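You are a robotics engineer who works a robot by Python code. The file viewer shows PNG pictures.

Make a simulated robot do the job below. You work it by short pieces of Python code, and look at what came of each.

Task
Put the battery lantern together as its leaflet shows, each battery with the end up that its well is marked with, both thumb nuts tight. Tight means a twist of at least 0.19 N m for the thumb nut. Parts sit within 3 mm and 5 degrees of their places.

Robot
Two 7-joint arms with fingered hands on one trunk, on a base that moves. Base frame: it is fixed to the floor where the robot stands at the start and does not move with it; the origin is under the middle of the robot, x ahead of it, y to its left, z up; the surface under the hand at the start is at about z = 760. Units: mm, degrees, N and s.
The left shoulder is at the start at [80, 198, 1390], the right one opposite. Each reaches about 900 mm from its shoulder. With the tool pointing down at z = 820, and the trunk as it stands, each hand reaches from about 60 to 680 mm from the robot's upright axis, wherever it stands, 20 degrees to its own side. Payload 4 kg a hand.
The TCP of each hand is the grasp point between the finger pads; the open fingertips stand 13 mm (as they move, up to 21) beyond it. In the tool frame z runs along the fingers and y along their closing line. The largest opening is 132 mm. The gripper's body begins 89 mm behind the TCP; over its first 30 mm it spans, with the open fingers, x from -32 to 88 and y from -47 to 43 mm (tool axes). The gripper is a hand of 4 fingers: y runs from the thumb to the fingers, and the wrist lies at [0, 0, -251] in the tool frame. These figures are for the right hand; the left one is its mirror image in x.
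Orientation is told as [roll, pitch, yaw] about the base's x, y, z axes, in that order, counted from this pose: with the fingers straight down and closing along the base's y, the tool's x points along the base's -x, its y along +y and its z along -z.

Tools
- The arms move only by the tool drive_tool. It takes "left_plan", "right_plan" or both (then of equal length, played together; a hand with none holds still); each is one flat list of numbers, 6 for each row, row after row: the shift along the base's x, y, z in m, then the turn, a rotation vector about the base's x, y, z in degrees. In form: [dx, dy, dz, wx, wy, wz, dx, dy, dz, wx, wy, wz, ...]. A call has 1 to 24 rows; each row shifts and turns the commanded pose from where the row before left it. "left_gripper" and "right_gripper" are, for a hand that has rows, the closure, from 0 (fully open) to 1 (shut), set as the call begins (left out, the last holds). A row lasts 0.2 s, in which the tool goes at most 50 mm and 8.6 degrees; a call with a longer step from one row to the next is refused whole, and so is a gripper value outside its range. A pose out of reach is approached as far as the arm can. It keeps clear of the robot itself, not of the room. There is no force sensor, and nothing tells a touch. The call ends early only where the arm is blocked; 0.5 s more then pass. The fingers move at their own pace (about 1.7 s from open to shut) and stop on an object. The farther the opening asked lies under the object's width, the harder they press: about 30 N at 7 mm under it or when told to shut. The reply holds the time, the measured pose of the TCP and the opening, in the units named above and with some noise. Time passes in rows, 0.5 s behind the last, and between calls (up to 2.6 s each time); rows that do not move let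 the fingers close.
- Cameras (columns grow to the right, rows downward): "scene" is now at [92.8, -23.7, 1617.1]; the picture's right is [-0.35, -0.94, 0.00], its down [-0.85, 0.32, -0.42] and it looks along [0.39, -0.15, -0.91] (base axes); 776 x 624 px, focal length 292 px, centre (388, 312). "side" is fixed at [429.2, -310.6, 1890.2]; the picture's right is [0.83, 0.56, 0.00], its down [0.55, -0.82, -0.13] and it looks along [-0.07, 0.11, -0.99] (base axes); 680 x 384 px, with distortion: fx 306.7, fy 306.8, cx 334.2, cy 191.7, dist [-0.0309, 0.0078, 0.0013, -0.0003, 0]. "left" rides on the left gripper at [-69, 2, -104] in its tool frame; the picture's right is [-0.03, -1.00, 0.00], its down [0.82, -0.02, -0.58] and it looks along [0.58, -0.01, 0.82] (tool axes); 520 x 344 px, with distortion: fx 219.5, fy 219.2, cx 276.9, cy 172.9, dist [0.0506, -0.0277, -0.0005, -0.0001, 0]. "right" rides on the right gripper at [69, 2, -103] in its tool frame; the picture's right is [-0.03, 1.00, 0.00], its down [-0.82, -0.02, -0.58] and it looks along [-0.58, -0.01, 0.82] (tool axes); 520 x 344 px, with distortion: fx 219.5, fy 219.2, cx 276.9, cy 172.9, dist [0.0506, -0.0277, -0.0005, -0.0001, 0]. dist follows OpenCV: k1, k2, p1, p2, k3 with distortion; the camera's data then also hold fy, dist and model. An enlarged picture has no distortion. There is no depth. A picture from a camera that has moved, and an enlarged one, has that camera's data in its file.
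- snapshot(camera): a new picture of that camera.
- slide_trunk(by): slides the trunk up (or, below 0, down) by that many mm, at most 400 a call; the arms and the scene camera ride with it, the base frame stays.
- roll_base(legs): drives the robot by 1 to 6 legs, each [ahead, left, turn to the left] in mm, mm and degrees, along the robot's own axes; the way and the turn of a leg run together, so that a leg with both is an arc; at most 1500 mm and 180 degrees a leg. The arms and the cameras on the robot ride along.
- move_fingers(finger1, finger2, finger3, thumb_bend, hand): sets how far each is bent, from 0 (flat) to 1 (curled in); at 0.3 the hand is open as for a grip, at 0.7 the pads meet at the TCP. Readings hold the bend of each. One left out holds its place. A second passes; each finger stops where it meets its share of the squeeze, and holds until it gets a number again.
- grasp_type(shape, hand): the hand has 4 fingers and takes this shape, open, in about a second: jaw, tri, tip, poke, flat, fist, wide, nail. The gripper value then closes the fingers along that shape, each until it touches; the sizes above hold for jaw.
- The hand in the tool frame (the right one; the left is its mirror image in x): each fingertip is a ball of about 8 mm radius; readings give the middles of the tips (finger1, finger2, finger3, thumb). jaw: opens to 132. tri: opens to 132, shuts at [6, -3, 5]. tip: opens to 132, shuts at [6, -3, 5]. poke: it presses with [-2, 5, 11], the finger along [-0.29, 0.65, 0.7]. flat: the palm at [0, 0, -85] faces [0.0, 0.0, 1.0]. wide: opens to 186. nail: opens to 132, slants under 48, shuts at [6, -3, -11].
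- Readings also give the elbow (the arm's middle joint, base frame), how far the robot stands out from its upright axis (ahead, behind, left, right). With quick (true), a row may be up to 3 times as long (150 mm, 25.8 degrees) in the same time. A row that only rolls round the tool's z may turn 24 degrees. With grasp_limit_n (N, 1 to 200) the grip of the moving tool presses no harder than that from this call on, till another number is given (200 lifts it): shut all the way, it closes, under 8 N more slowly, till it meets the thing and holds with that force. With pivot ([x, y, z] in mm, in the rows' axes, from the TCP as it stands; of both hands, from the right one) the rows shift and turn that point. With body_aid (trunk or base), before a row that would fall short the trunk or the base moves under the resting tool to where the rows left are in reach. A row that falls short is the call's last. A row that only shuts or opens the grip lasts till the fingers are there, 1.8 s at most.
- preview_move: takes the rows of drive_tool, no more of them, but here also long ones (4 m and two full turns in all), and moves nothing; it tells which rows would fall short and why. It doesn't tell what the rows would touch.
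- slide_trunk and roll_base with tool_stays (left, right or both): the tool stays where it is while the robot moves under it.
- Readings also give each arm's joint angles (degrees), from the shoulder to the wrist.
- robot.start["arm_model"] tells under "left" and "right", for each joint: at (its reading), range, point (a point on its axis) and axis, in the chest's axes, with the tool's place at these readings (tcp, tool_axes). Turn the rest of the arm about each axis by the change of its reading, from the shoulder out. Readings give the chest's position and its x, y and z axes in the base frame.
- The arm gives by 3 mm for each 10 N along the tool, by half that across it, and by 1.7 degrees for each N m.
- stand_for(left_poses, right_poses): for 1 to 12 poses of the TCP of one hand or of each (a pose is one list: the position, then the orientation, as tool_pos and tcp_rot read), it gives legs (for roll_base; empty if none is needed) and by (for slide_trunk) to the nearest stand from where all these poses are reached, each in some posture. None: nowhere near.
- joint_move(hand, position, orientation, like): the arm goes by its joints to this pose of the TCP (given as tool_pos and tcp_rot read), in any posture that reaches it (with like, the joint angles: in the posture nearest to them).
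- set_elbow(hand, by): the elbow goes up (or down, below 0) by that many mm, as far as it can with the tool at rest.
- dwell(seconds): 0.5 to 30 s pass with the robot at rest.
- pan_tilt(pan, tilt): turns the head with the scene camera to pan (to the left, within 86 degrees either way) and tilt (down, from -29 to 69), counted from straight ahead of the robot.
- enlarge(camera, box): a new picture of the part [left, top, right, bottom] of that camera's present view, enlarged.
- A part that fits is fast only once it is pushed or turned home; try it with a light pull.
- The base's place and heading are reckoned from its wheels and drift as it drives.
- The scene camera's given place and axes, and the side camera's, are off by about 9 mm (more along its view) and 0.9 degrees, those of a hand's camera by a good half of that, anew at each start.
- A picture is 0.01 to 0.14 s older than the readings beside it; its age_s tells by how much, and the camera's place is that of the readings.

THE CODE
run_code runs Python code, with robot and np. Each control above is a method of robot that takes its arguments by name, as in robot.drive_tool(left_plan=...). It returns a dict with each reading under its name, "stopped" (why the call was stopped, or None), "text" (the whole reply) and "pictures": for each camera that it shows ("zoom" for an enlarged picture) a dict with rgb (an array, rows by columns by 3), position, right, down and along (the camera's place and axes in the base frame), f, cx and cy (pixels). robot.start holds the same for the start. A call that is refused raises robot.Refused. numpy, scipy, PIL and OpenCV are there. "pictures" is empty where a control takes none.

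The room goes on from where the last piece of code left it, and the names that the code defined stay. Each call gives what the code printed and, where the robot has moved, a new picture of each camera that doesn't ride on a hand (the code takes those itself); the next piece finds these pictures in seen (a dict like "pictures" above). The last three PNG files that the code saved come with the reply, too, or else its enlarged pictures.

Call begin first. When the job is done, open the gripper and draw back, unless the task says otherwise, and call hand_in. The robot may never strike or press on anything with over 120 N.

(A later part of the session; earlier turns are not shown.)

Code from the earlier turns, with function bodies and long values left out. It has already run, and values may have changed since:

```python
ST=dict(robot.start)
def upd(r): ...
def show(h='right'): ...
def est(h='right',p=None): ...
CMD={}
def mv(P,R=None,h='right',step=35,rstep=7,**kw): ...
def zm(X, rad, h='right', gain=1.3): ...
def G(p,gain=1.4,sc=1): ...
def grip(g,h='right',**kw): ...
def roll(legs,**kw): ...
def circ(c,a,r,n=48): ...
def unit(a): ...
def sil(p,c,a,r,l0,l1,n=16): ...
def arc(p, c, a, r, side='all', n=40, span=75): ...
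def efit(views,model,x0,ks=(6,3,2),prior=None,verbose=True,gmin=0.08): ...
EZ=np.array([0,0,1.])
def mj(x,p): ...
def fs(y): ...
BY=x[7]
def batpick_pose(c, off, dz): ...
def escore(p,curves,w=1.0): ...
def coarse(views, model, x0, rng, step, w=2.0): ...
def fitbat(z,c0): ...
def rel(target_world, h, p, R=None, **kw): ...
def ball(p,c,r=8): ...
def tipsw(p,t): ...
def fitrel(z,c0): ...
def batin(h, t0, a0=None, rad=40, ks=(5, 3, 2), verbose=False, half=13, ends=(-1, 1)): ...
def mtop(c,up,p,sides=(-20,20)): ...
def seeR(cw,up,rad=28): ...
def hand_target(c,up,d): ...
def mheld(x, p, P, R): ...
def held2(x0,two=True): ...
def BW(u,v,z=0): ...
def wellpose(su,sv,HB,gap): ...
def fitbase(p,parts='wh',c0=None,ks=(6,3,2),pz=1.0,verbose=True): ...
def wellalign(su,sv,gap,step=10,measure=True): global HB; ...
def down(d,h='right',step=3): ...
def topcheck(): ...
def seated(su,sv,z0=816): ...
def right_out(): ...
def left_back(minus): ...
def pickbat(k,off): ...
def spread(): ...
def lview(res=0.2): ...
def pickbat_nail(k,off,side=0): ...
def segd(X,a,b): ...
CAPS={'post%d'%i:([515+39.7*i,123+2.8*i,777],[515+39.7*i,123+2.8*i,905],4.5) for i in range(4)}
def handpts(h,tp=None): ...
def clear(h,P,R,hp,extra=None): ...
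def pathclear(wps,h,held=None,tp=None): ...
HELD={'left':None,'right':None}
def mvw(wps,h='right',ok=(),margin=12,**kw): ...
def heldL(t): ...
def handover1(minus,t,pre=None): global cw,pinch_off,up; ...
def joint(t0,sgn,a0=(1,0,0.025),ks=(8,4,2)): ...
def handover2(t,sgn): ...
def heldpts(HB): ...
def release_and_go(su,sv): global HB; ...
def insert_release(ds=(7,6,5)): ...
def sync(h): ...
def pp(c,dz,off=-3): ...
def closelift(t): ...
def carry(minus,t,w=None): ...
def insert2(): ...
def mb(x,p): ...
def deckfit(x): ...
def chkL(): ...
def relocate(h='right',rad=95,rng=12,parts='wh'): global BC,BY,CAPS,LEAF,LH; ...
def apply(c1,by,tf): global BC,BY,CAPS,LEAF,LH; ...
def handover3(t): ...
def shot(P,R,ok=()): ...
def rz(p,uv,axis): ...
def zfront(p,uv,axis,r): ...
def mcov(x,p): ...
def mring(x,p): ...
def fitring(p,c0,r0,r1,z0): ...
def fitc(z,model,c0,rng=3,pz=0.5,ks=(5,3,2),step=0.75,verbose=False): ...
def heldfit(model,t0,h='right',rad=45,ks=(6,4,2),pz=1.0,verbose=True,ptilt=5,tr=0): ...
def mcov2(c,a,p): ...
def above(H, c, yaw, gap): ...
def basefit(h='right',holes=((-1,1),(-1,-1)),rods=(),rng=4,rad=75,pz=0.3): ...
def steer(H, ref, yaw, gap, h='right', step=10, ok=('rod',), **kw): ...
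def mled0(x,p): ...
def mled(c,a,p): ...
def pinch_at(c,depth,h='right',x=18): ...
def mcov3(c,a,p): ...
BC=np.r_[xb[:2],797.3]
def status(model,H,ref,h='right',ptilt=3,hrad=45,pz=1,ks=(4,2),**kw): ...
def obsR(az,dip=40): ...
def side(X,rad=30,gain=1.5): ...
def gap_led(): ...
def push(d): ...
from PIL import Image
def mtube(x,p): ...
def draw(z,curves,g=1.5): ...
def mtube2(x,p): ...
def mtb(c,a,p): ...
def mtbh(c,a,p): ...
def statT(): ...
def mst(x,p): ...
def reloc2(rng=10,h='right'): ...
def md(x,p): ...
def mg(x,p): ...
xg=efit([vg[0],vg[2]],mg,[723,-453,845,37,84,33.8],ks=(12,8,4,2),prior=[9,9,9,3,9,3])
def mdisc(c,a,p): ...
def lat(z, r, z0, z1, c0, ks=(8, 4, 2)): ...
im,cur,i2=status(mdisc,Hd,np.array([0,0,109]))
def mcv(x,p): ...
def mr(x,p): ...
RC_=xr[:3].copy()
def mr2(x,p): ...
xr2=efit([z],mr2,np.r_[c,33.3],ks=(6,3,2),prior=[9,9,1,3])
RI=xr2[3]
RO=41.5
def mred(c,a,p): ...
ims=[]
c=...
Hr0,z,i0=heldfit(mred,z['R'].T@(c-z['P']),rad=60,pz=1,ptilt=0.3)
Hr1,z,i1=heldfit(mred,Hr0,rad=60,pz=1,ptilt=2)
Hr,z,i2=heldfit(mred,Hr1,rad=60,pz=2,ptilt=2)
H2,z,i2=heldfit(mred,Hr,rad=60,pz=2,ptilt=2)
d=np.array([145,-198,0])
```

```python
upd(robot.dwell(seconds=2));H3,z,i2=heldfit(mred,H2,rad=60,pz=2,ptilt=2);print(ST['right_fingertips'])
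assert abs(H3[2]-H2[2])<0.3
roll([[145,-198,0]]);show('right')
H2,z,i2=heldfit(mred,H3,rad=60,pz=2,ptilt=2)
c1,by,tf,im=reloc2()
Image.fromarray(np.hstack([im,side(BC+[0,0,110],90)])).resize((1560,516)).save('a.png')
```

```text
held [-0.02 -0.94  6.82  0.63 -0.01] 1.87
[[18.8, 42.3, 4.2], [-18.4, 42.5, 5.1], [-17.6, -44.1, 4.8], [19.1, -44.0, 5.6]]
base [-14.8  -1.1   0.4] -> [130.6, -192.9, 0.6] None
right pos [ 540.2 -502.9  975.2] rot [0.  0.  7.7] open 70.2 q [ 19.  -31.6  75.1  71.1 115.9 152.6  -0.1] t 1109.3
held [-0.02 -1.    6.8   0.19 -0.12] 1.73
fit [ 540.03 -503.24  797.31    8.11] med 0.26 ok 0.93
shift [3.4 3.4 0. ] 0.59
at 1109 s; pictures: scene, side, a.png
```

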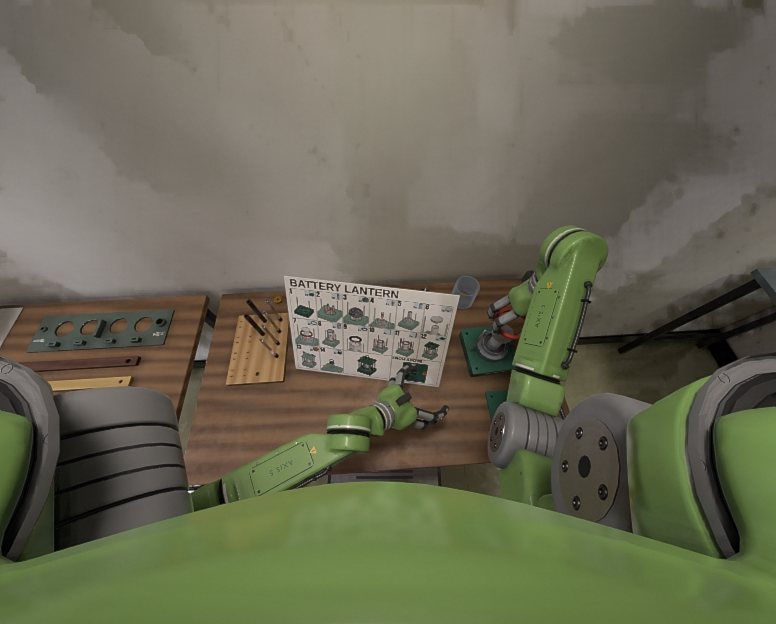

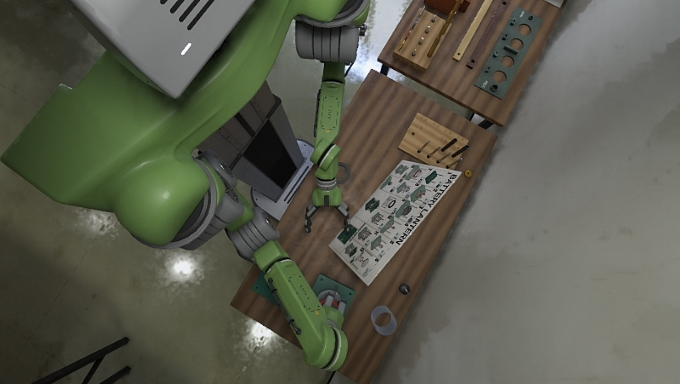

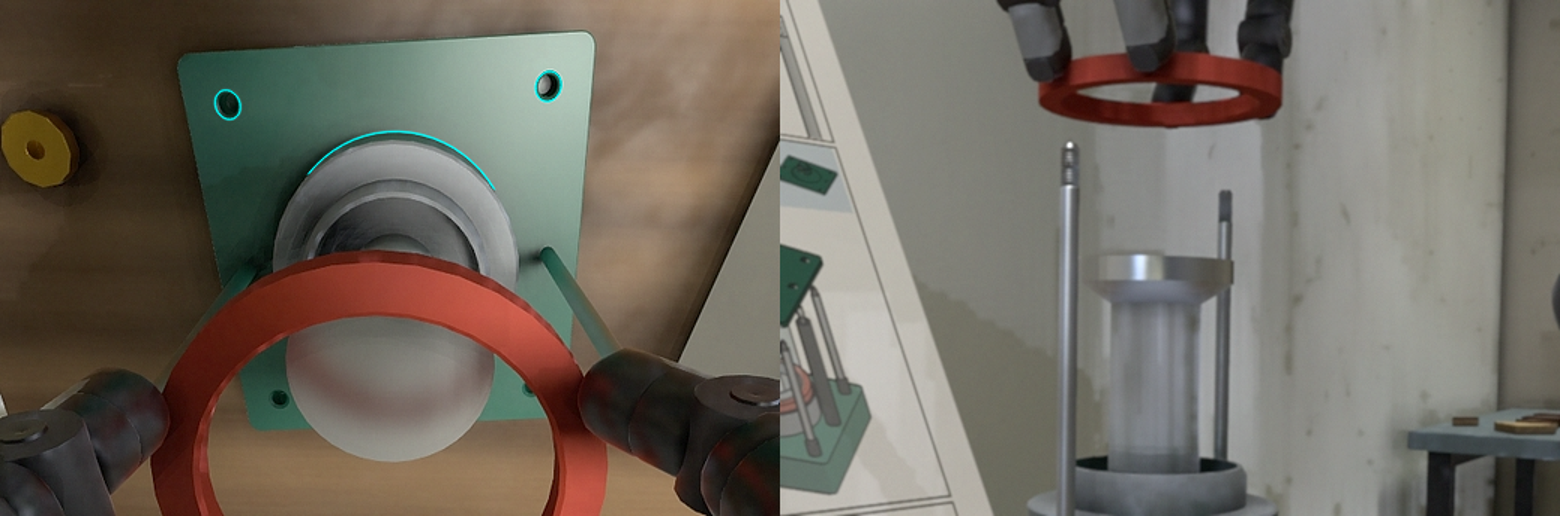

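```python
apply(c1,by,tf);Hr=H2.copy();Hr[3:]=0;Hr[2]=6.4
ref=np.array([0,0,31.3])
steer(Hr,ref,BY,92,step=8);im,cur,i2=status(mred,Hr,ref,hrad=60);a_=np.hstack([im,side(BC+[0,0,115],50)])
assert np.hypot(*cur[:2])<2
steer(Hr,ref,BY,22,step=8);im,cur,i2=status(mred,Hr,ref,hrad=60)
Image.fromarray(np.vstack([a_,np.hstack([im,side(BC+[0,0,50],40)])])).resize((1560,1032)).save('a.png')
```

```text
base seen at [-0.2  0.  -0. ] part rel. seat [ -0.1  -0.6 141. ]
rel. seat [-0.1 -0.  92. ] in-hand change [0.  0.1 0.6 0.2 0. ] cmd-meas [1.  0.3 0.1]
base seen at [-1.1 -0.3 -0.1] part rel. seat [-0.1  0.  92. ]
rel. seat [ 0.4 -0.2 22.4] in-hand change [-0.1 -0.3  1.6  2.8  0.5] cmd-meas [-1.   0.7 -0.1]
at 1114 s; pictures: scene, side, a.png
```

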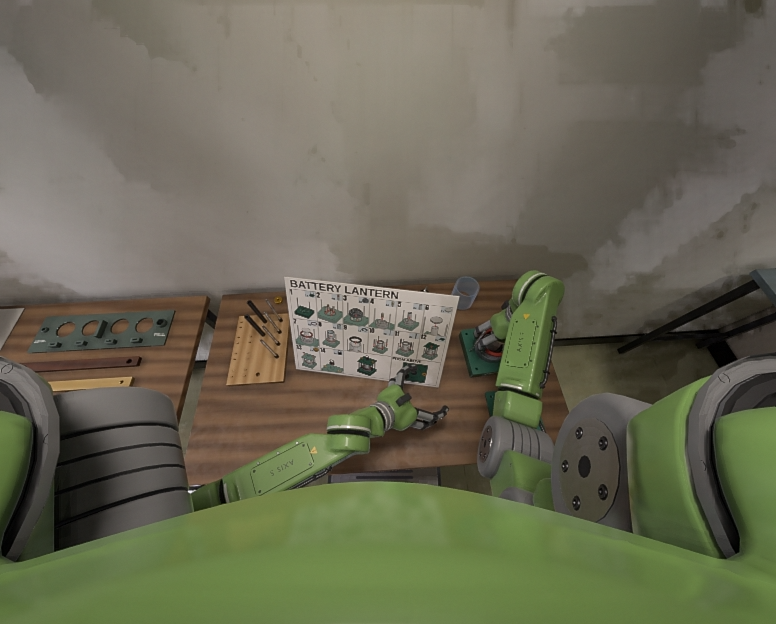

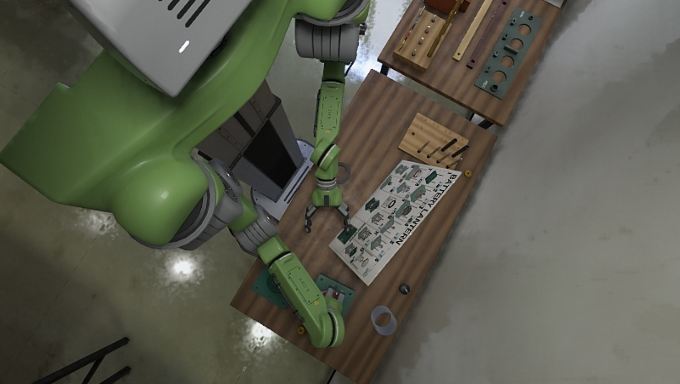

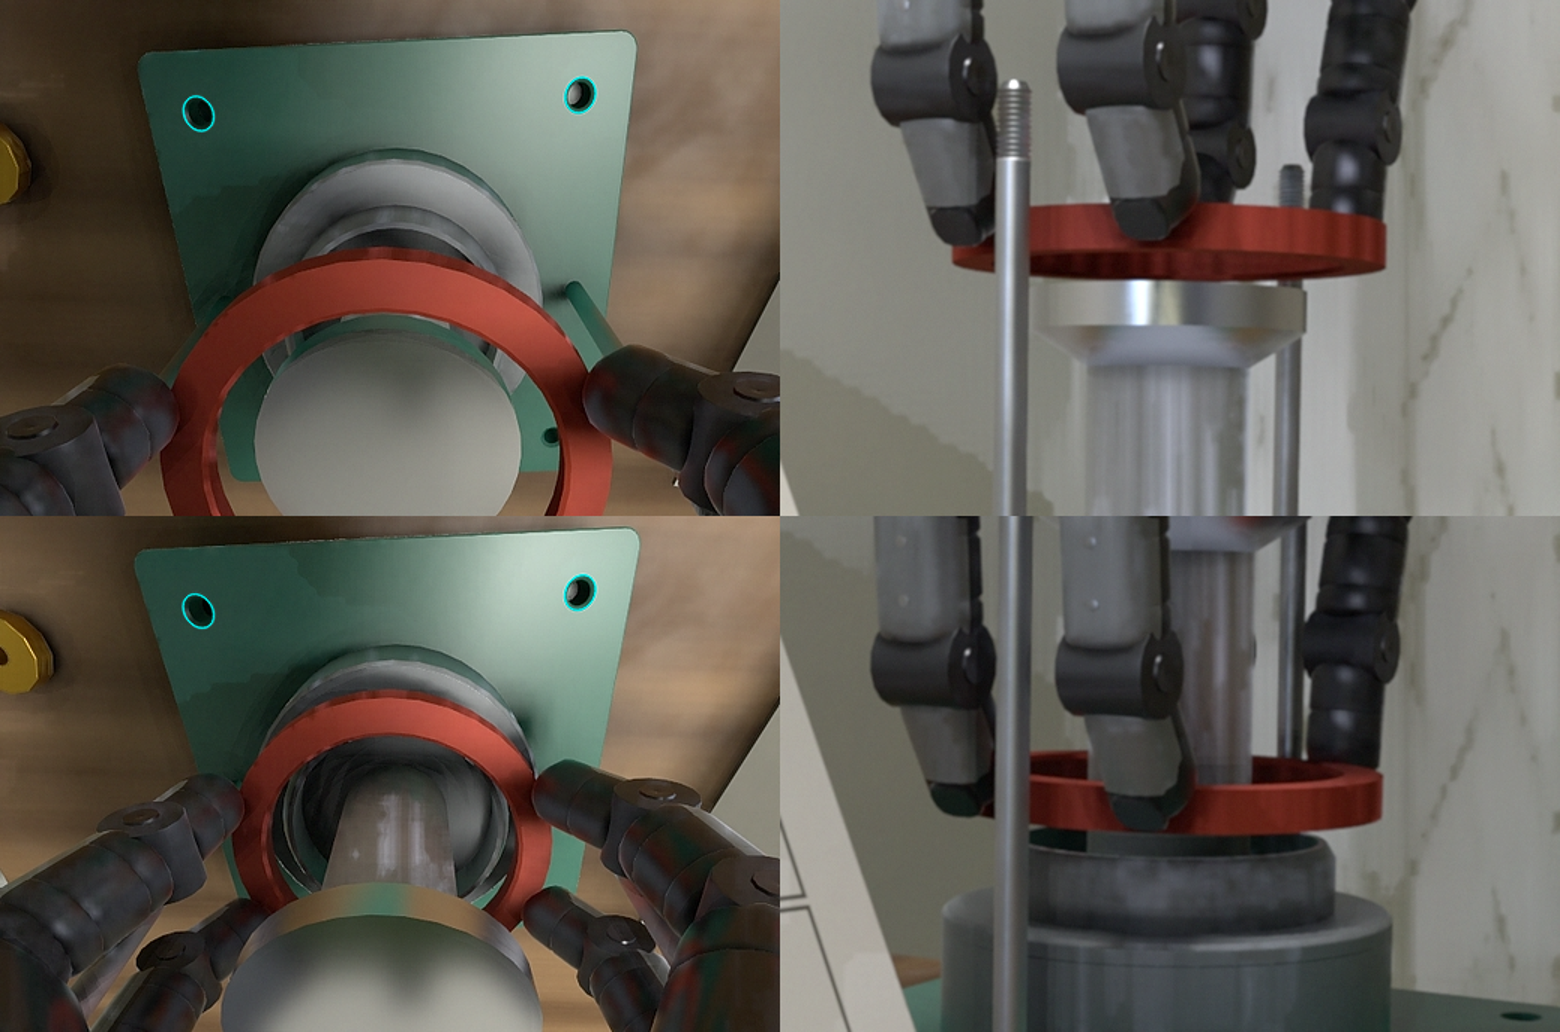

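```python
ims=[]
for d in(10,6,5):
    down(d);im,cur,i2=status(mred,Hr,ref,hrad=60);ims.append(side(BC+[0,0,35],35))
Image.fromarray(np.vstack([np.hstack(ims[:2]),np.hstack([ims[2],im])])).resize((1560,1032)).save('a.png')
```

```text
rel. seat [-0.3  0.1 12.1] in-hand change [ 0.  -0.2  1.   0.6 -0.3] cmd-meas [ 0.8 -0.4  0.1]
rel. seat [-0.4 -0.1  6. ] in-hand change [-0.1 -0.3  2.   4.2  2.8] cmd-meas [1.5 0.  0.6]
rel. seat [-0.2 -0.3  2.6] in-hand change [-0.4 -0.   2.7  4.  -0.7] cmd-meas [ 0.8 -0.3 -1. ]
at 1118 s; pictures: scene, side, a.png
```

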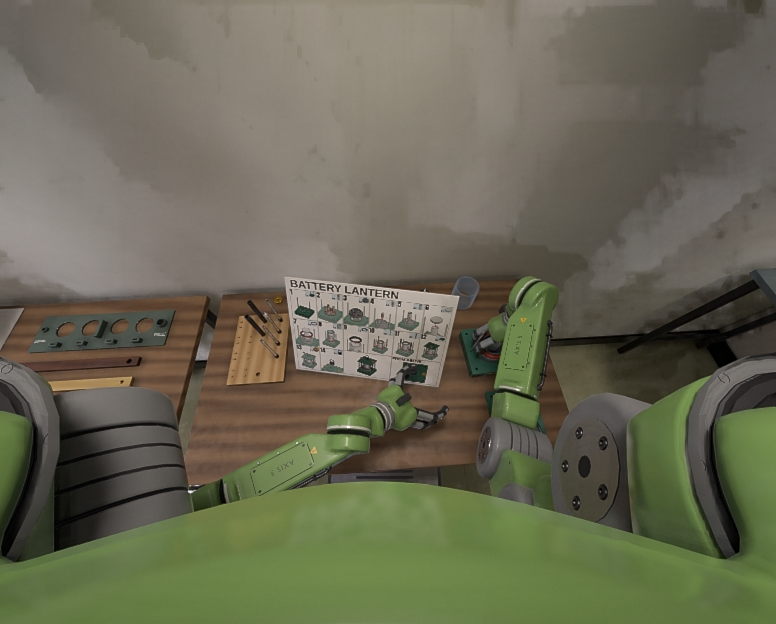

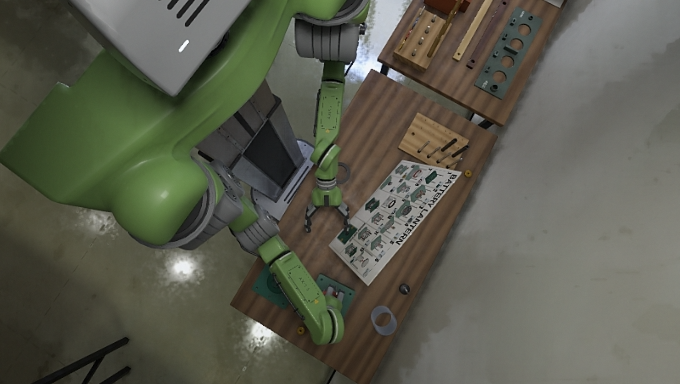

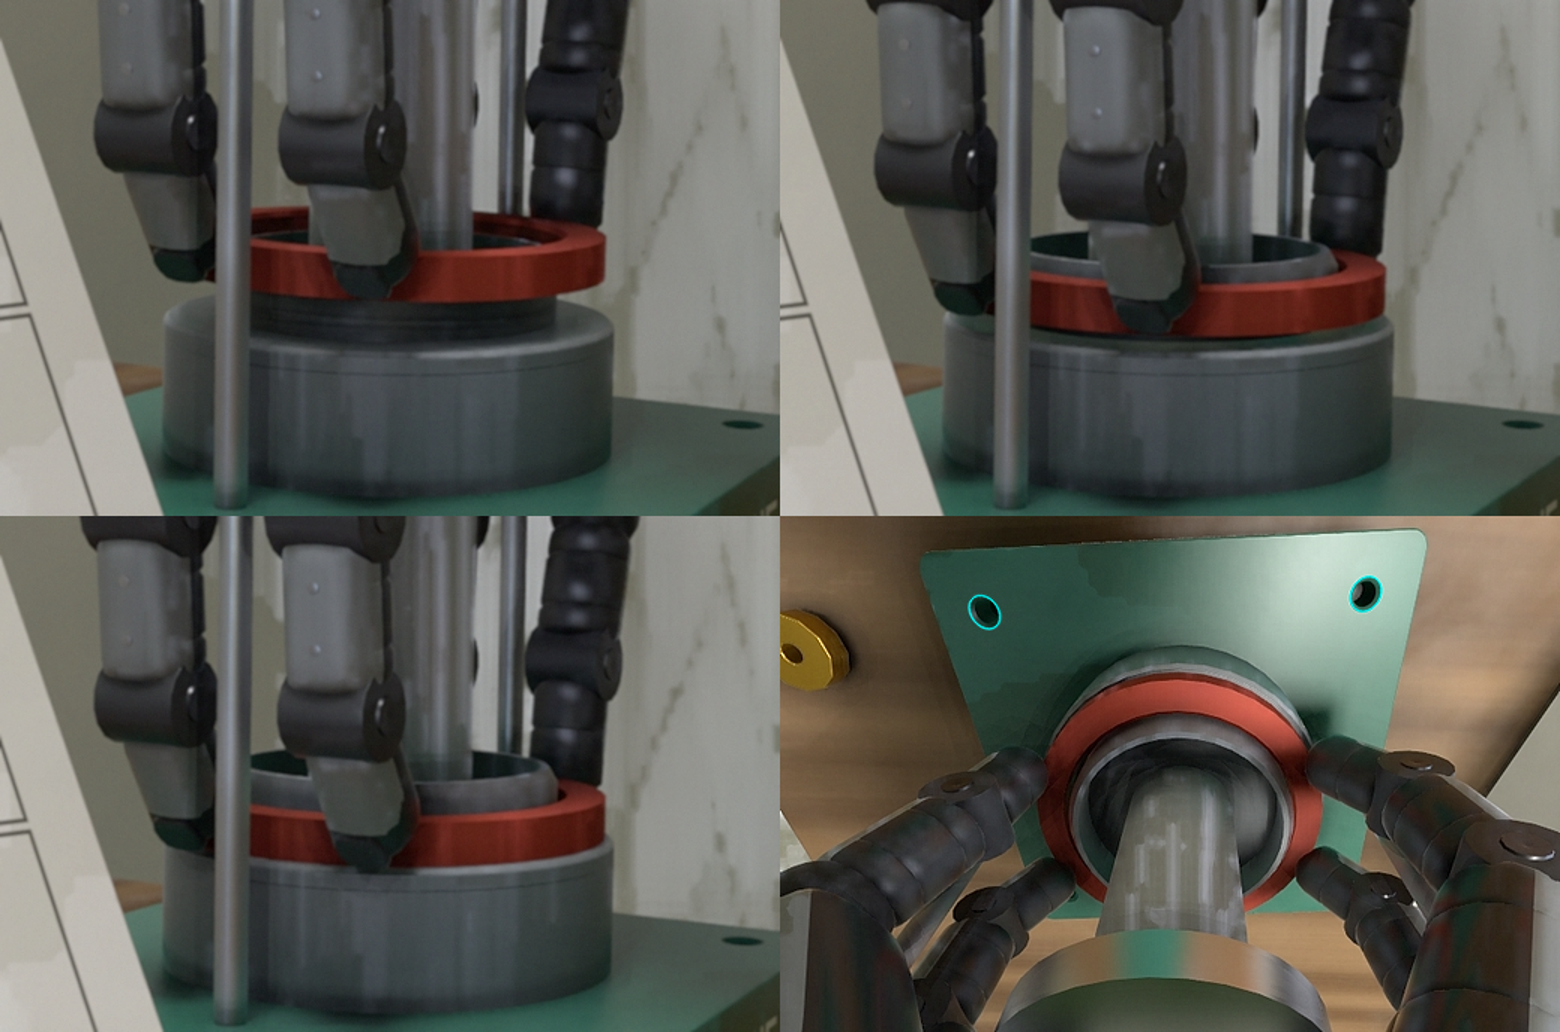

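```python
mv(CMD['right'][0]+[0,0,0.7]);grip(0.37);upd(robot.dwell(seconds=1));show('right');HELD['right']=None
mv(CMD['right'][0]+[0,0,30],step=6);i1=side(BC+[0,0,35],35)
mv(CMD['right'][0]*[1,1,0]+[0,0,965],step=12);upd(robot.dwell(seconds=0.5))
zl=zm(BC+[0,0,65],60,'left')
def mcv2(x,p):
    c=np.array([x[0],x[1],x[2]])
    return sil(p,c,EZ,43.8,6,18,8)+[arc(p,c+[0,0,x[3]],EZ,27,'near',span=60),arc(p,c+[0,0,x[4]],EZ,41.5,'near',span=40),arc(p,c+[0,0,x[5]],EZ,41.5,'near',span=40),arc(p,c,EZ,43.8,'near',span=40)]
xs=efit([zl],mcv2,np.r_[BC,109,32,24],ks=(8,4,2),prior=[3,3,3,3,3,5]);print(xs-np.r_[BC,0,0,0])
Image.fromarray(np.hstack([i1,draw(zl,mcv2(xs,zl))[::-1,::-1]])).resize((1560,516)).save('a.png')
```

```text
right pos [ 539.5 -501.4  837.4] rot [ 0.  -0.3  8.1] open 81.8 q [ 18.9 -22.   45.7  74.2 138.7 120.8  22.1] t 1121.2
fit [ 541.67 -505.5   797.03  109.08   31.72   23.8 ] med 0.16 ok 0.75
[  1.6  -2.3  -0.3 109.1  31.7  23.8]
at 1125 s; pictures: scene, side, a.png
```

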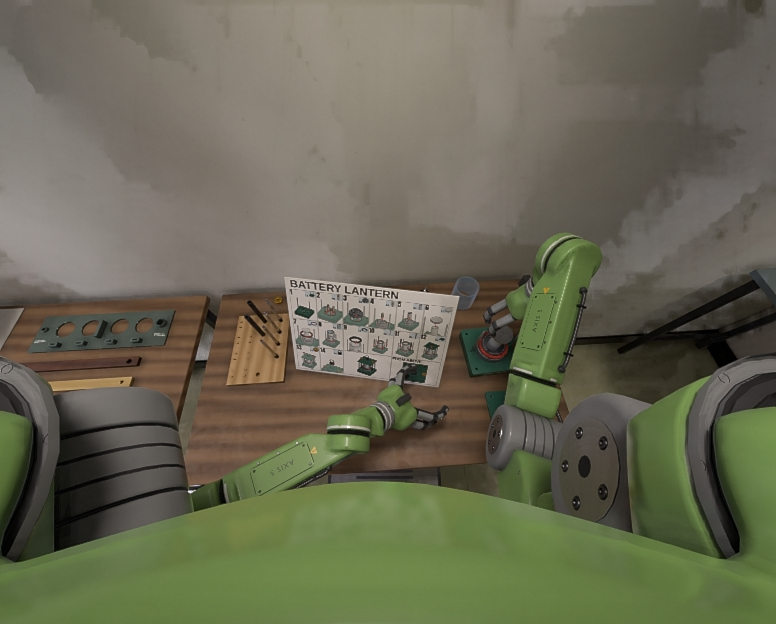

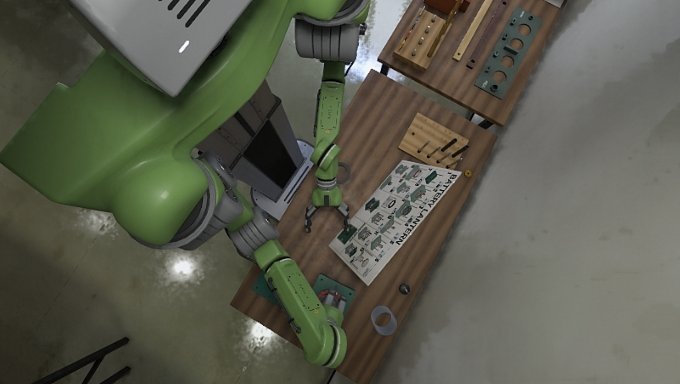

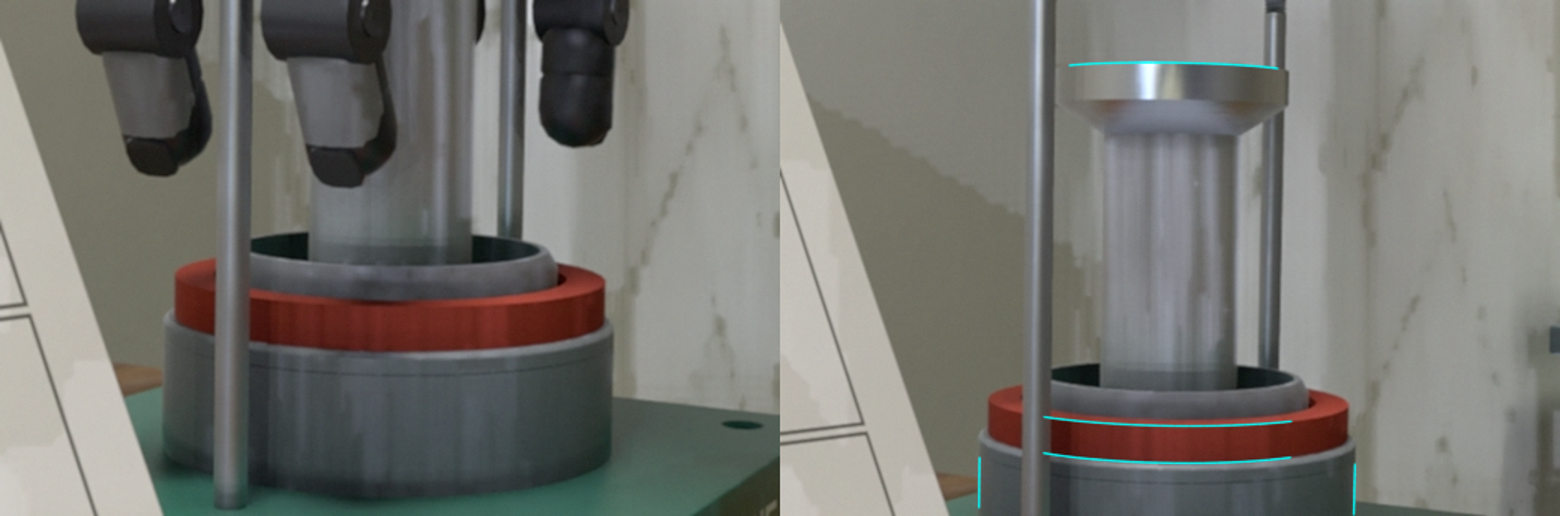

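```python
GC=tf(xg[:3]);print(GC);CAPS.pop('globe',None)
grip(0.28)
w=[((640,-480,965),None),((GC[0],GC[1],900),None)]
print({k:round(v) for k,v in pathclear(w+[(GC-[0,0,15],None)],'right').items() if v<90})
mvw(w,step=20);upd(robot.dwell(seconds=0.5));show('right')
def mgl(c,a,p):
    a=unit(a);return [circ(c,a,37.37),arc(p,c-a*84.9,a,37.37,'near',span=50),arc(p,c,a,34.27,'near',span=50)]
z=zm(GC-[0,0,25],75);c=fitc(z,mgl,GC,rng=4,pz=0.3,verbose=True);print(c-z['P'])
KN=tf((690,-365,790));zk=zm(KN,50)
Image.fromarray(np.hstack([draw(z,mgl(c,EZ,z)),G(zk,1.6)])).resize((1560,516)).save('a.png')
```

```text
[ 725.7 -447.5  845.7]
{'leaflet': 34, 'wall': 36, 'table': 54, 'rod+1': 12, 'rod-1': 11}
Traceback (most recent call last):
  File "code165", line 5, in <module>
    mvw(w,step=20);upd(robot.dwell(seconds=0.5));show('right')
    ~~~^^^^^^^^^^^
  File "code71", line 51, in mvw
    if bad: raise RuntimeError('too near: '+str(bad))
            ^^^^^^^^^^^^^^^^^^^^^^^^^^^^^^^^^^^^^^^^^
RuntimeError: too near: {'rod-1': np.float64(11.3)}
at 1126 s; pictures: scene, side
```

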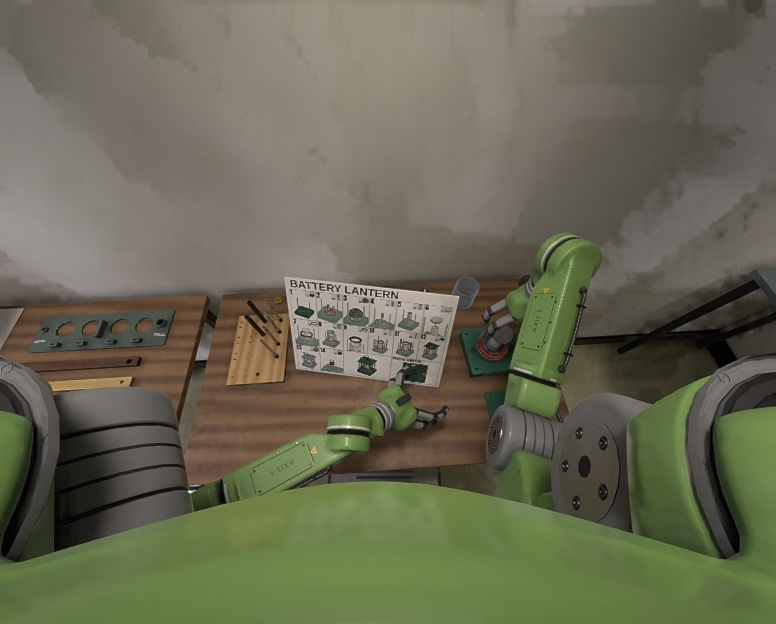

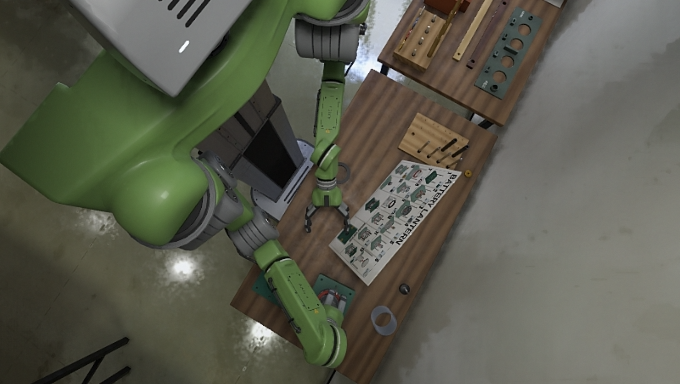

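```python
mv(CMD['right'][0]+[0,0,10])
w=[((640,-485,975),None),((GC[0],GC[1],900),None)]
mvw(w,step=20);upd(robot.dwell(seconds=0.5));show('right')
def mgl(c,a,p):
    a=unit(a);return [circ(c,a,37.37),arc(p,c-a*84.9,a,37.37,'near',span=50),arc(p,c,a,34.27,'near',span=50)]
z=zm(GC-[0,0,25],75);c=fitc(z,mgl,GC,rng=4,pz=0.3,verbose=True);print(c-z['P'])
KN=tf((690,-365,790));zk=zm(KN,50)
Image.fromarray(np.hstack([draw(z,mgl(c,EZ,z)),G(zk,1.6)])).resize((1560,516)).save('a.png')
```

```text
right pos [ 725.2 -446.1  899.3] rot [ 0.  -0.2  8.1] open 92.5 q [  6.5  19.8  30.4  48.8 137.7 122.4  33.6] t 1130.3
fit [ 725.27 -447.61  844.97] med 0.24 ok 0.97
[ -0.   -1.5 -54. ]
at 1130 s; pictures: scene, side, a.png
```

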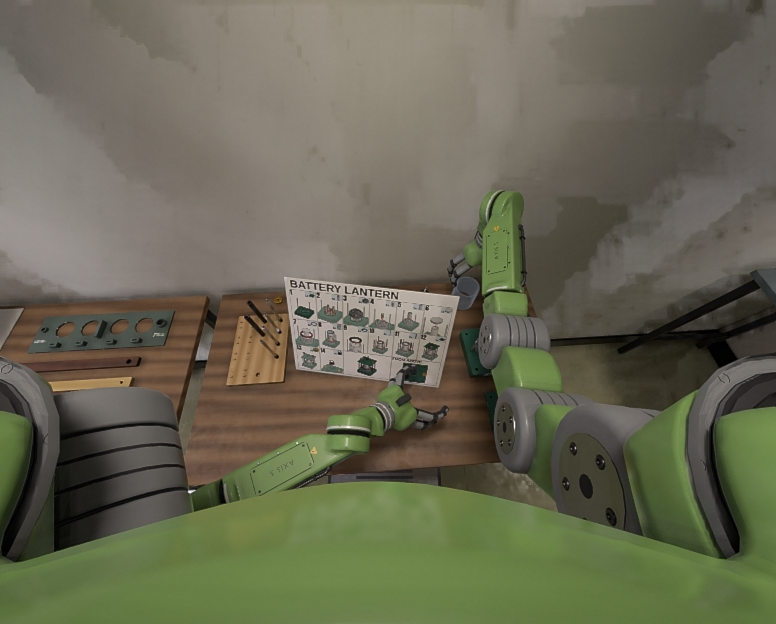

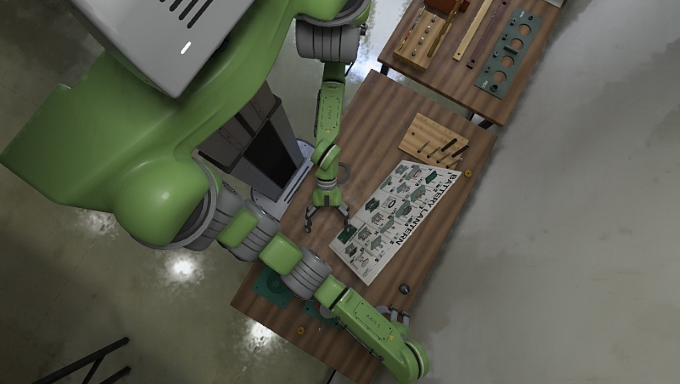

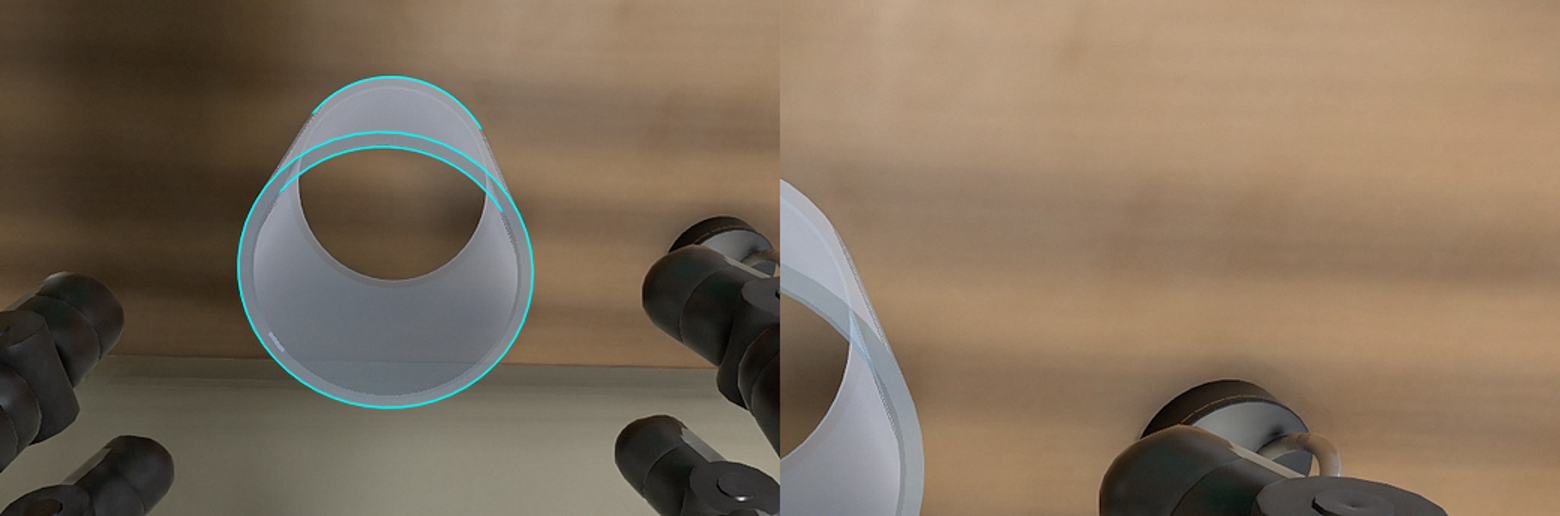

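```python
rel([c[0],c[1],c[2]-12],'right',z,step=12);upd(robot.dwell(seconds=0.5));show('right')
z=zm(GC-[0,0,25],70);c=fitc(z,mgl,c,rng=1.5,pz=0.5,verbose=True);d=c-z['P'];print(d)
if np.hypot(*d[:2])>0.8: mv(CMD['right'][0]+[d[0],d[1],0]);upd(robot.dwell(seconds=0.5))
def mgh(c,a,p):
    a=unit(a);return [arc(p,c,a,37.37,'near',span=35),arc(p,c,a,37.37,'far',span=40),arc(p,c-a*84.9,a,37.37,'near',span=35),arc(p,c,a,34.27,'near',span=45)]
P,R=est();Hg0,z,i0=heldfit(mgh,R.T@(c-P),rad=70,pz=0.5,ptilt=0.5)
grip(1.0,grasp_limit_n=7);upd(robot.dwell(seconds=1.5));grip(1.0,grasp_limit_n=14);upd(robot.dwell(seconds=0.5));print(ST['right_fingertips'],ST['right_opening'])
Hg1,z,i1=heldfit(mgh,Hg0,rad=70,pz=0.5,ptilt=2)
mv(CMD['right'][0]+[0,0,15],step=4);upd(robot.dwell(seconds=1))
Hg,z,i2=heldfit(mgh,Hg1,rad=70,pz=1,ptilt=2)
def hdraw(model,H,z): return draw(z,model(z['P']+z['R']@H[:3],z['R']@unit([np.radians(H[3]),np.radians(H[4]),-1]),z))
Image.fromarray(hdraw(mgh,Hg,z)).resize((1040,688)).save('a.png')
```

```text
right pos [ 726.2 -447.1  833.4] rot [-0.1 -0.3  8.1] open 92.5 q [  6.7  24.5  19.5  44.8 145.8 107.3  41.5] t 1132.3
fit [ 726.13 -447.52  844.82] med 0.25 ok 0.97
[ 0.2  0.4 11.8]
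held [ -0.37   0.38 -11.74  -0.43  -0.05] 1.27
[[17.6, 39.2, 5.1], [-17.9, 38.6, 5.4], [-17.9, -37.9, 4.6], [19.5, -37.7, 5.0]] 59.6
held [ -0.14   0.34 -12.15  -0.64  -0.11] 1.29
held [ -0.07   0.39 -12.24  -0.56  -0.13] 1.34
at 1139 s; pictures: scene, side, a.png
```

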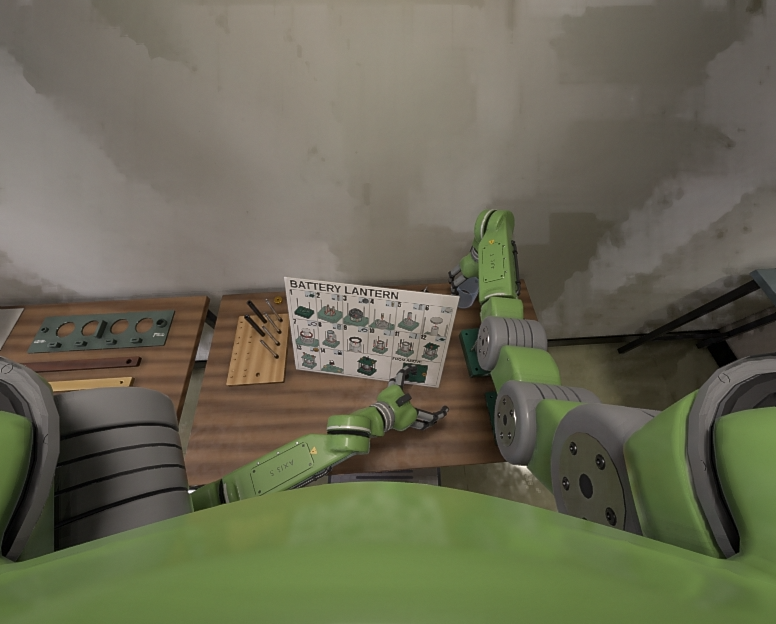

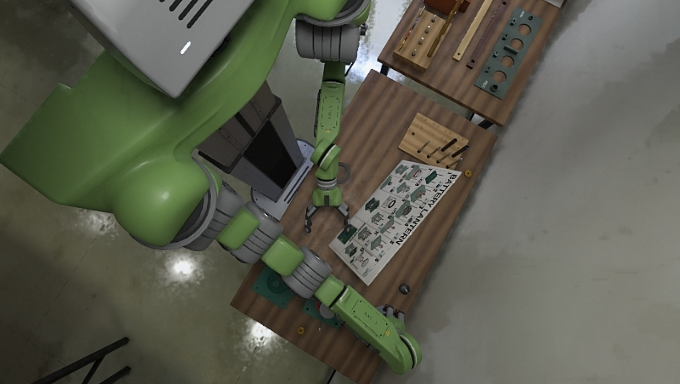

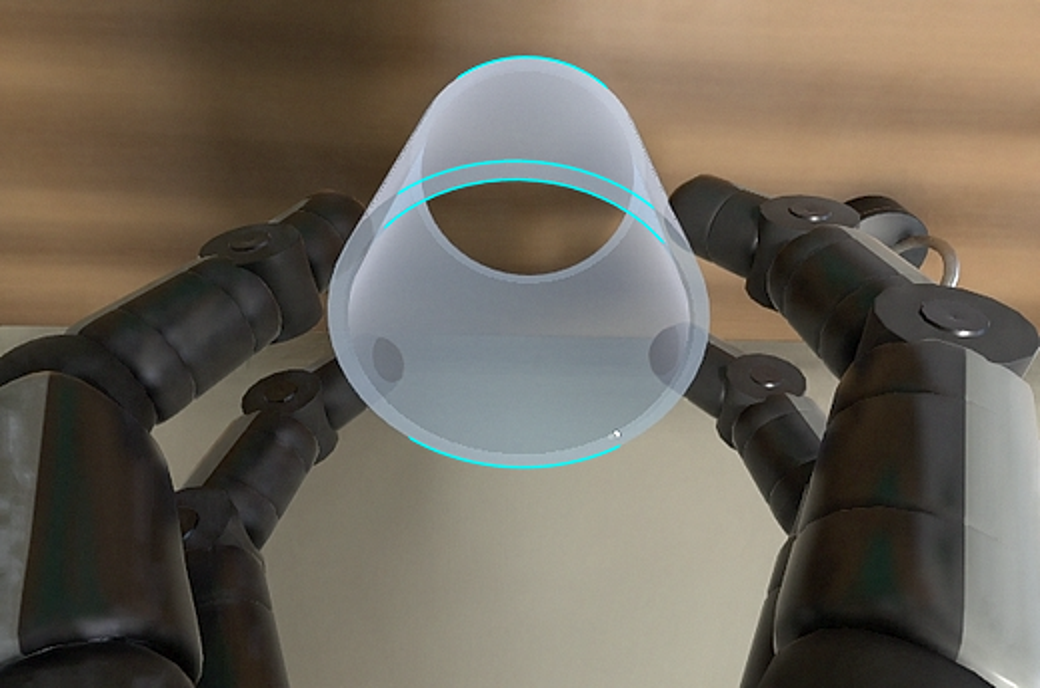

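```python
HELD['right']=np.array([[33*np.cos(t),33*np.sin(t),zz,4.5] for t in np.linspace(0,6.28,20) for zz in (-8,15,35,55,69)])
upd(robot.dwell(seconds=2));H2,z,i2=heldfit(mgh,Hg,rad=70,pz=1,ptilt=2);assert abs(H2[2]-Hg[2])<0.5
w=[((720,-452,900),None),(BW(125,0,196),None),(BW(0,0,196),[0,0,BY])]
print({k:round(v) for k,v in pathclear(w,'right',HELD['right']).items() if v<90})
mvw(w,step=14);upd(robot.dwell(seconds=0.5));show('right')
Hg1,z,i2=heldfit(mgh,Hg,rad=70,pz=1,ptilt=2)
Hgb=Hg1.copy();Hgb[:3]=Hg1[:3]-unit([np.radians(Hg1[3]),np.radians(Hg1[4]),-1])*84.9
xb,z,im=basefit();print(xb-BC,z['P']+z['R']@Hgb[:3]-xb)
Image.fromarray(np.hstack([im,side(BC+[0,0,125],60)])).resize((1560,516)).save('a.png')
```

```text
held [ -0.11   0.28 -12.15  -0.57  -0.14] 1.29
{'leaflet': 51, 'wall': 37, 'table': 23, 'rod+1': 17, 'rod-1': 17}
right pos [ 540.  -503.2  993.8] rot [0.  0.  8.1] open 59.7 q [ 18.9 -33.4  80.5  67.4 116.  152.5  -0.5] t 1146.7
held [  0.21   0.39 -12.21  -0.24  -0.  ] 1.24
[-0.7 -0.5  0.1] [  0.2   0.6 123.8]
at 1147 s; pictures: scene, side, a.png
```

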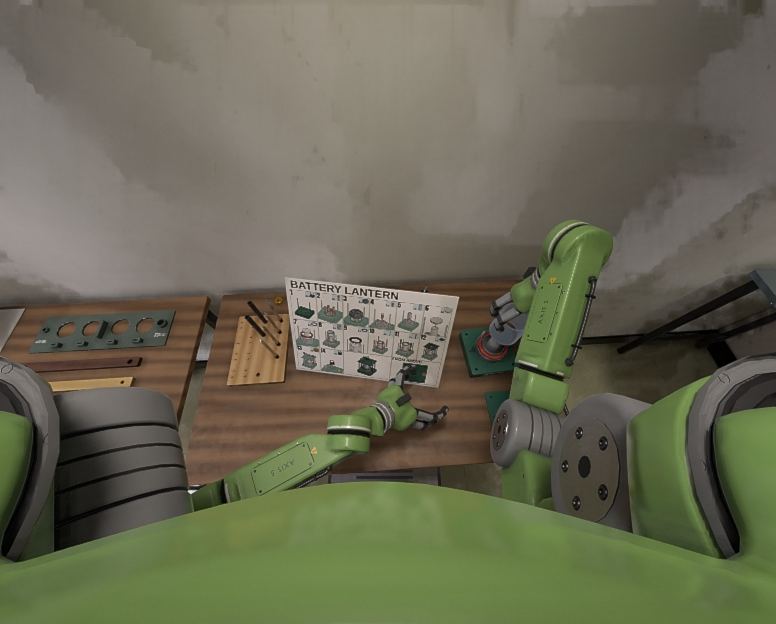

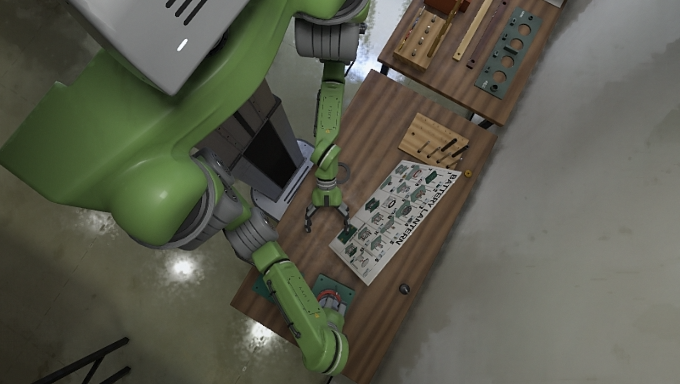

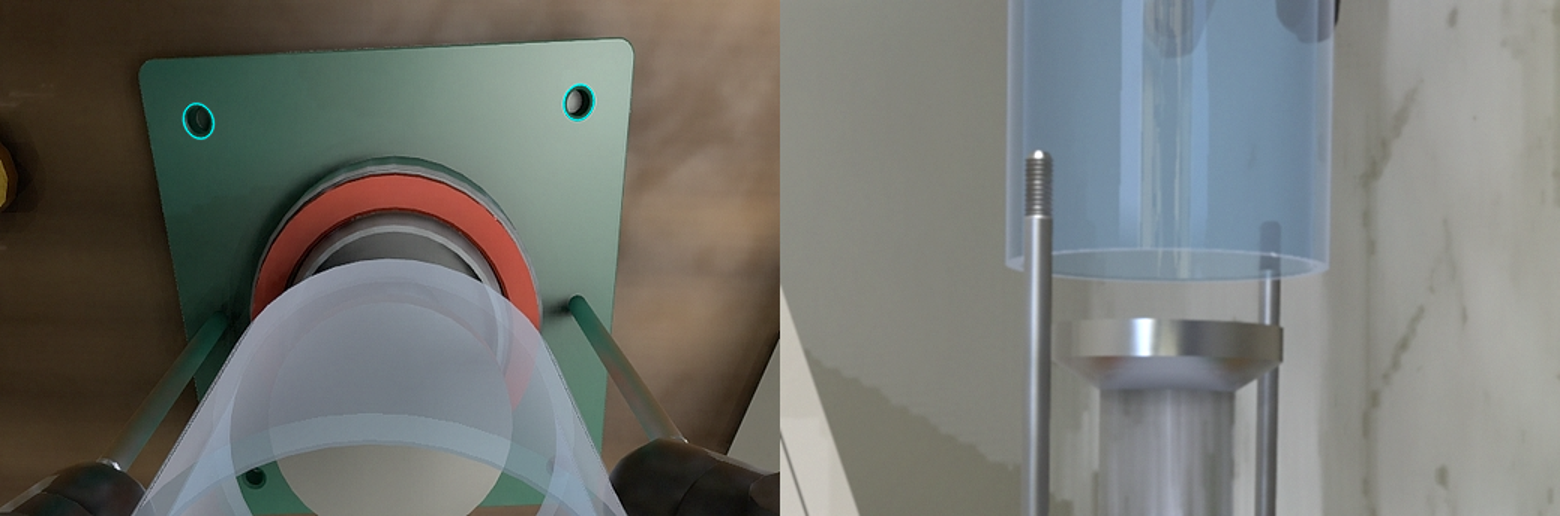

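```python
ref=np.array([0,0,31.8])
def statG():
    H2,z,i2=heldfit(mgh,Hg1,rad=70,pz=1,ptilt=2,verbose=False);xb,z,im=basefit()
    cur=z['P']+z['R']@Hgb[:3]-xb-ref
    print('bottom rel seat',cur,'in-hand',H2-Hg1,'cmd-meas',CMD['right'][0]-z['P']);return im,cur
steer(Hgb,ref,BY,50,step=8);steer(Hgb,ref,BY,11,step=6);im,cur=statG()
Image.fromarray(np.hstack([im,side(BC+[0,0,42],35)])).resize((1560,516)).save('a.png')
```

```text
base seen at [-0.7 -0.5  0.1] part rel. seat [ 0.2  0.6 92. ]
base seen at [ 0.3  0.1 -0. ] part rel. seat [-0.1  0.2 49.8]
bottom rel seat [ 0.4 -0.2 10.9] in-hand [-0.3 -0.3  0.1  0.1 -0.3] cmd-meas [-0.6  0.2 -0.2]
at 1151 s; pictures: scene, side, a.png
```

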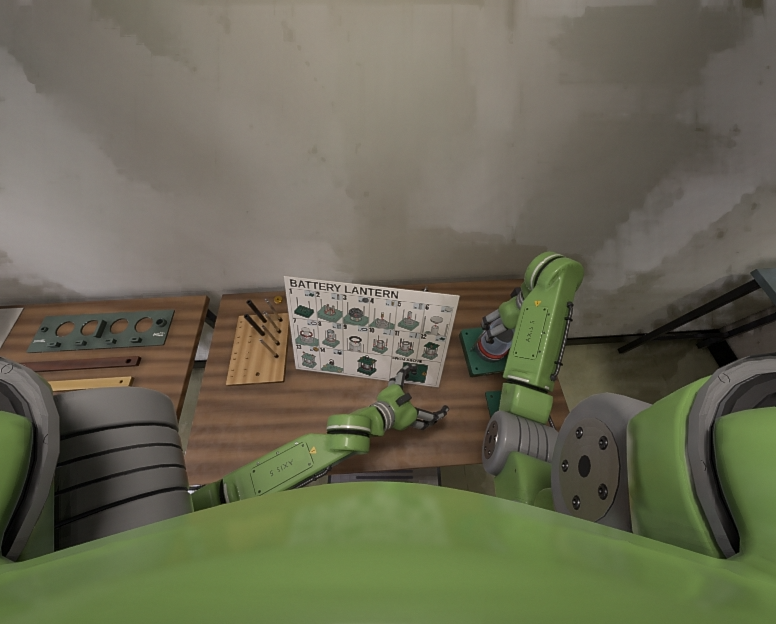

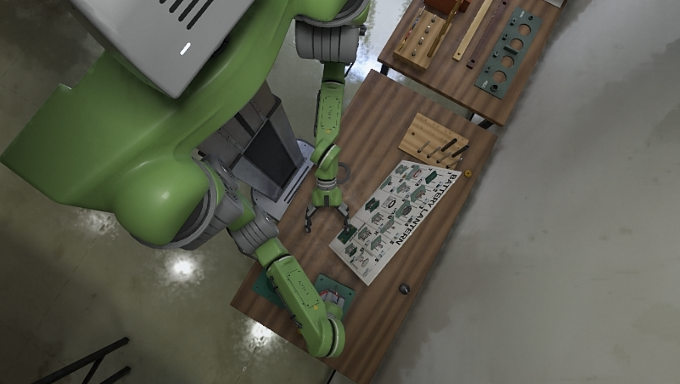

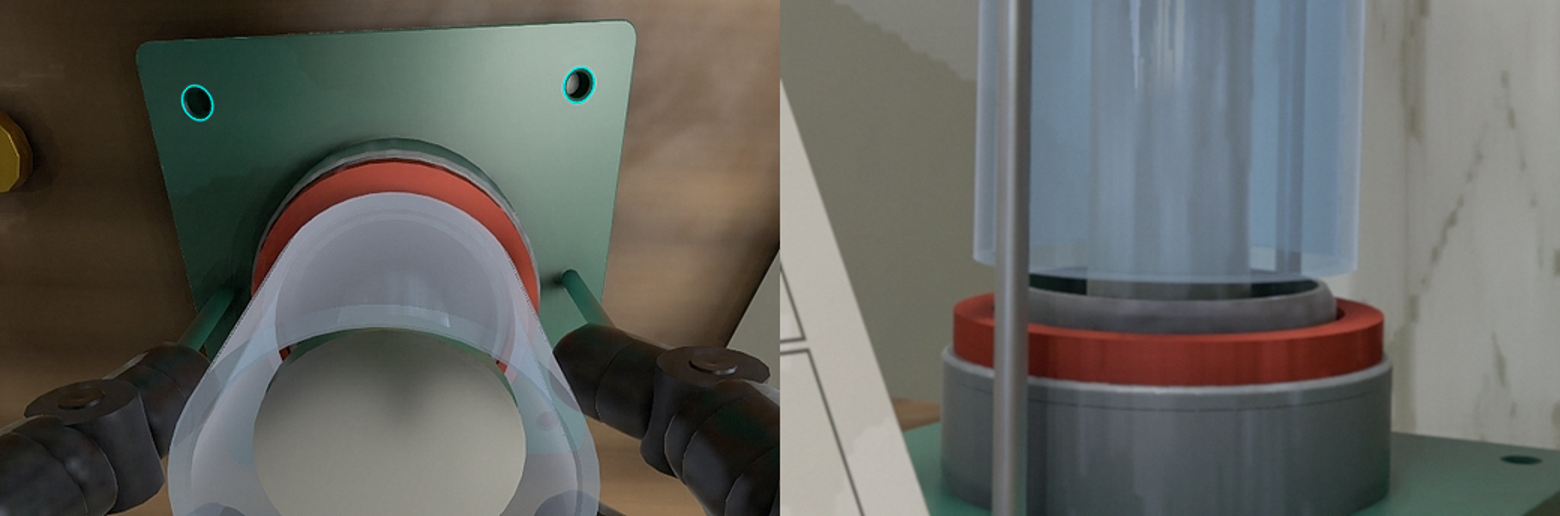

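```python
mv(CMD['right'][0]+[-0.3,0.1,0])
for d in(6,4,2):
    down(d);im,cur=statG()
i1=side(BC+[0,0,42],35)
assert cur[2]<1.2
grip(0.42);upd(robot.dwell(seconds=1));show('right');HELD['right']=None
mv(CMD['right'][0]*[1,1,0]+[0,0,975],step=10);upd(robot.dwell(seconds=0.5))
zl=zm(BC+[0,0,70],65,'left')
def mcv3(x,p):
    c=np.array([x[0],x[1],x[2]])
    return sil(p,c,EZ,43.8,6,18,8)+[arc(p,c+[0,0,x[3]],EZ,37.37,'near',span=60),arc(p,c+[0,0,x[4]],EZ,37.37,'near',span=40),arc(p,c+[0,0,23.8],EZ,41.5,'near',span=40)]+sil(p,c,EZ,37.37,45,105,8)
xs=efit([zl],mcv3,np.r_[BC,116.7,32],ks=(8,4,2),prior=[3,3,3,3,3]);print(xs-np.r_[BC,0,0])
Image.fromarray(np.hstack([i1,draw(zl,mcv3(xs,zl))[::-1,::-1]])).resize((1560,516)).save('a.png')
```

```text
bottom rel seat [0.3 0.  4.8] in-hand [-0.2 -0.3 -0.   0.2 -0.3] cmd-meas [-1.5 -1.2  0.1]
bottom rel seat [-0.3 -0.2  1. ] in-hand [-0.2 -0.3 -0.   0.1 -0.2] cmd-meas [-0.3 -0.2  0. ]
bottom rel seat [-0.2 -0.2  0.6] in-hand [-0.2 -0.1 -0.2 -0.2 -0. ] cmd-meas [-0.4 -0.3 -1.6]
right pos [ 538.6 -503.8  900.2] rot [ 0.  -0.5  8.1] open 75.5 q [ 19.3 -27.9  60.4  73.3 130.7 133.7  13.6] t 1158.2
fit [ 540.92 -504.26  797.34  116.95   31.52] med 0.22 ok 0.99
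[  0.9  -1.    0.  117.   31.5]
at 1161 s; pictures: scene, side, a.png
```

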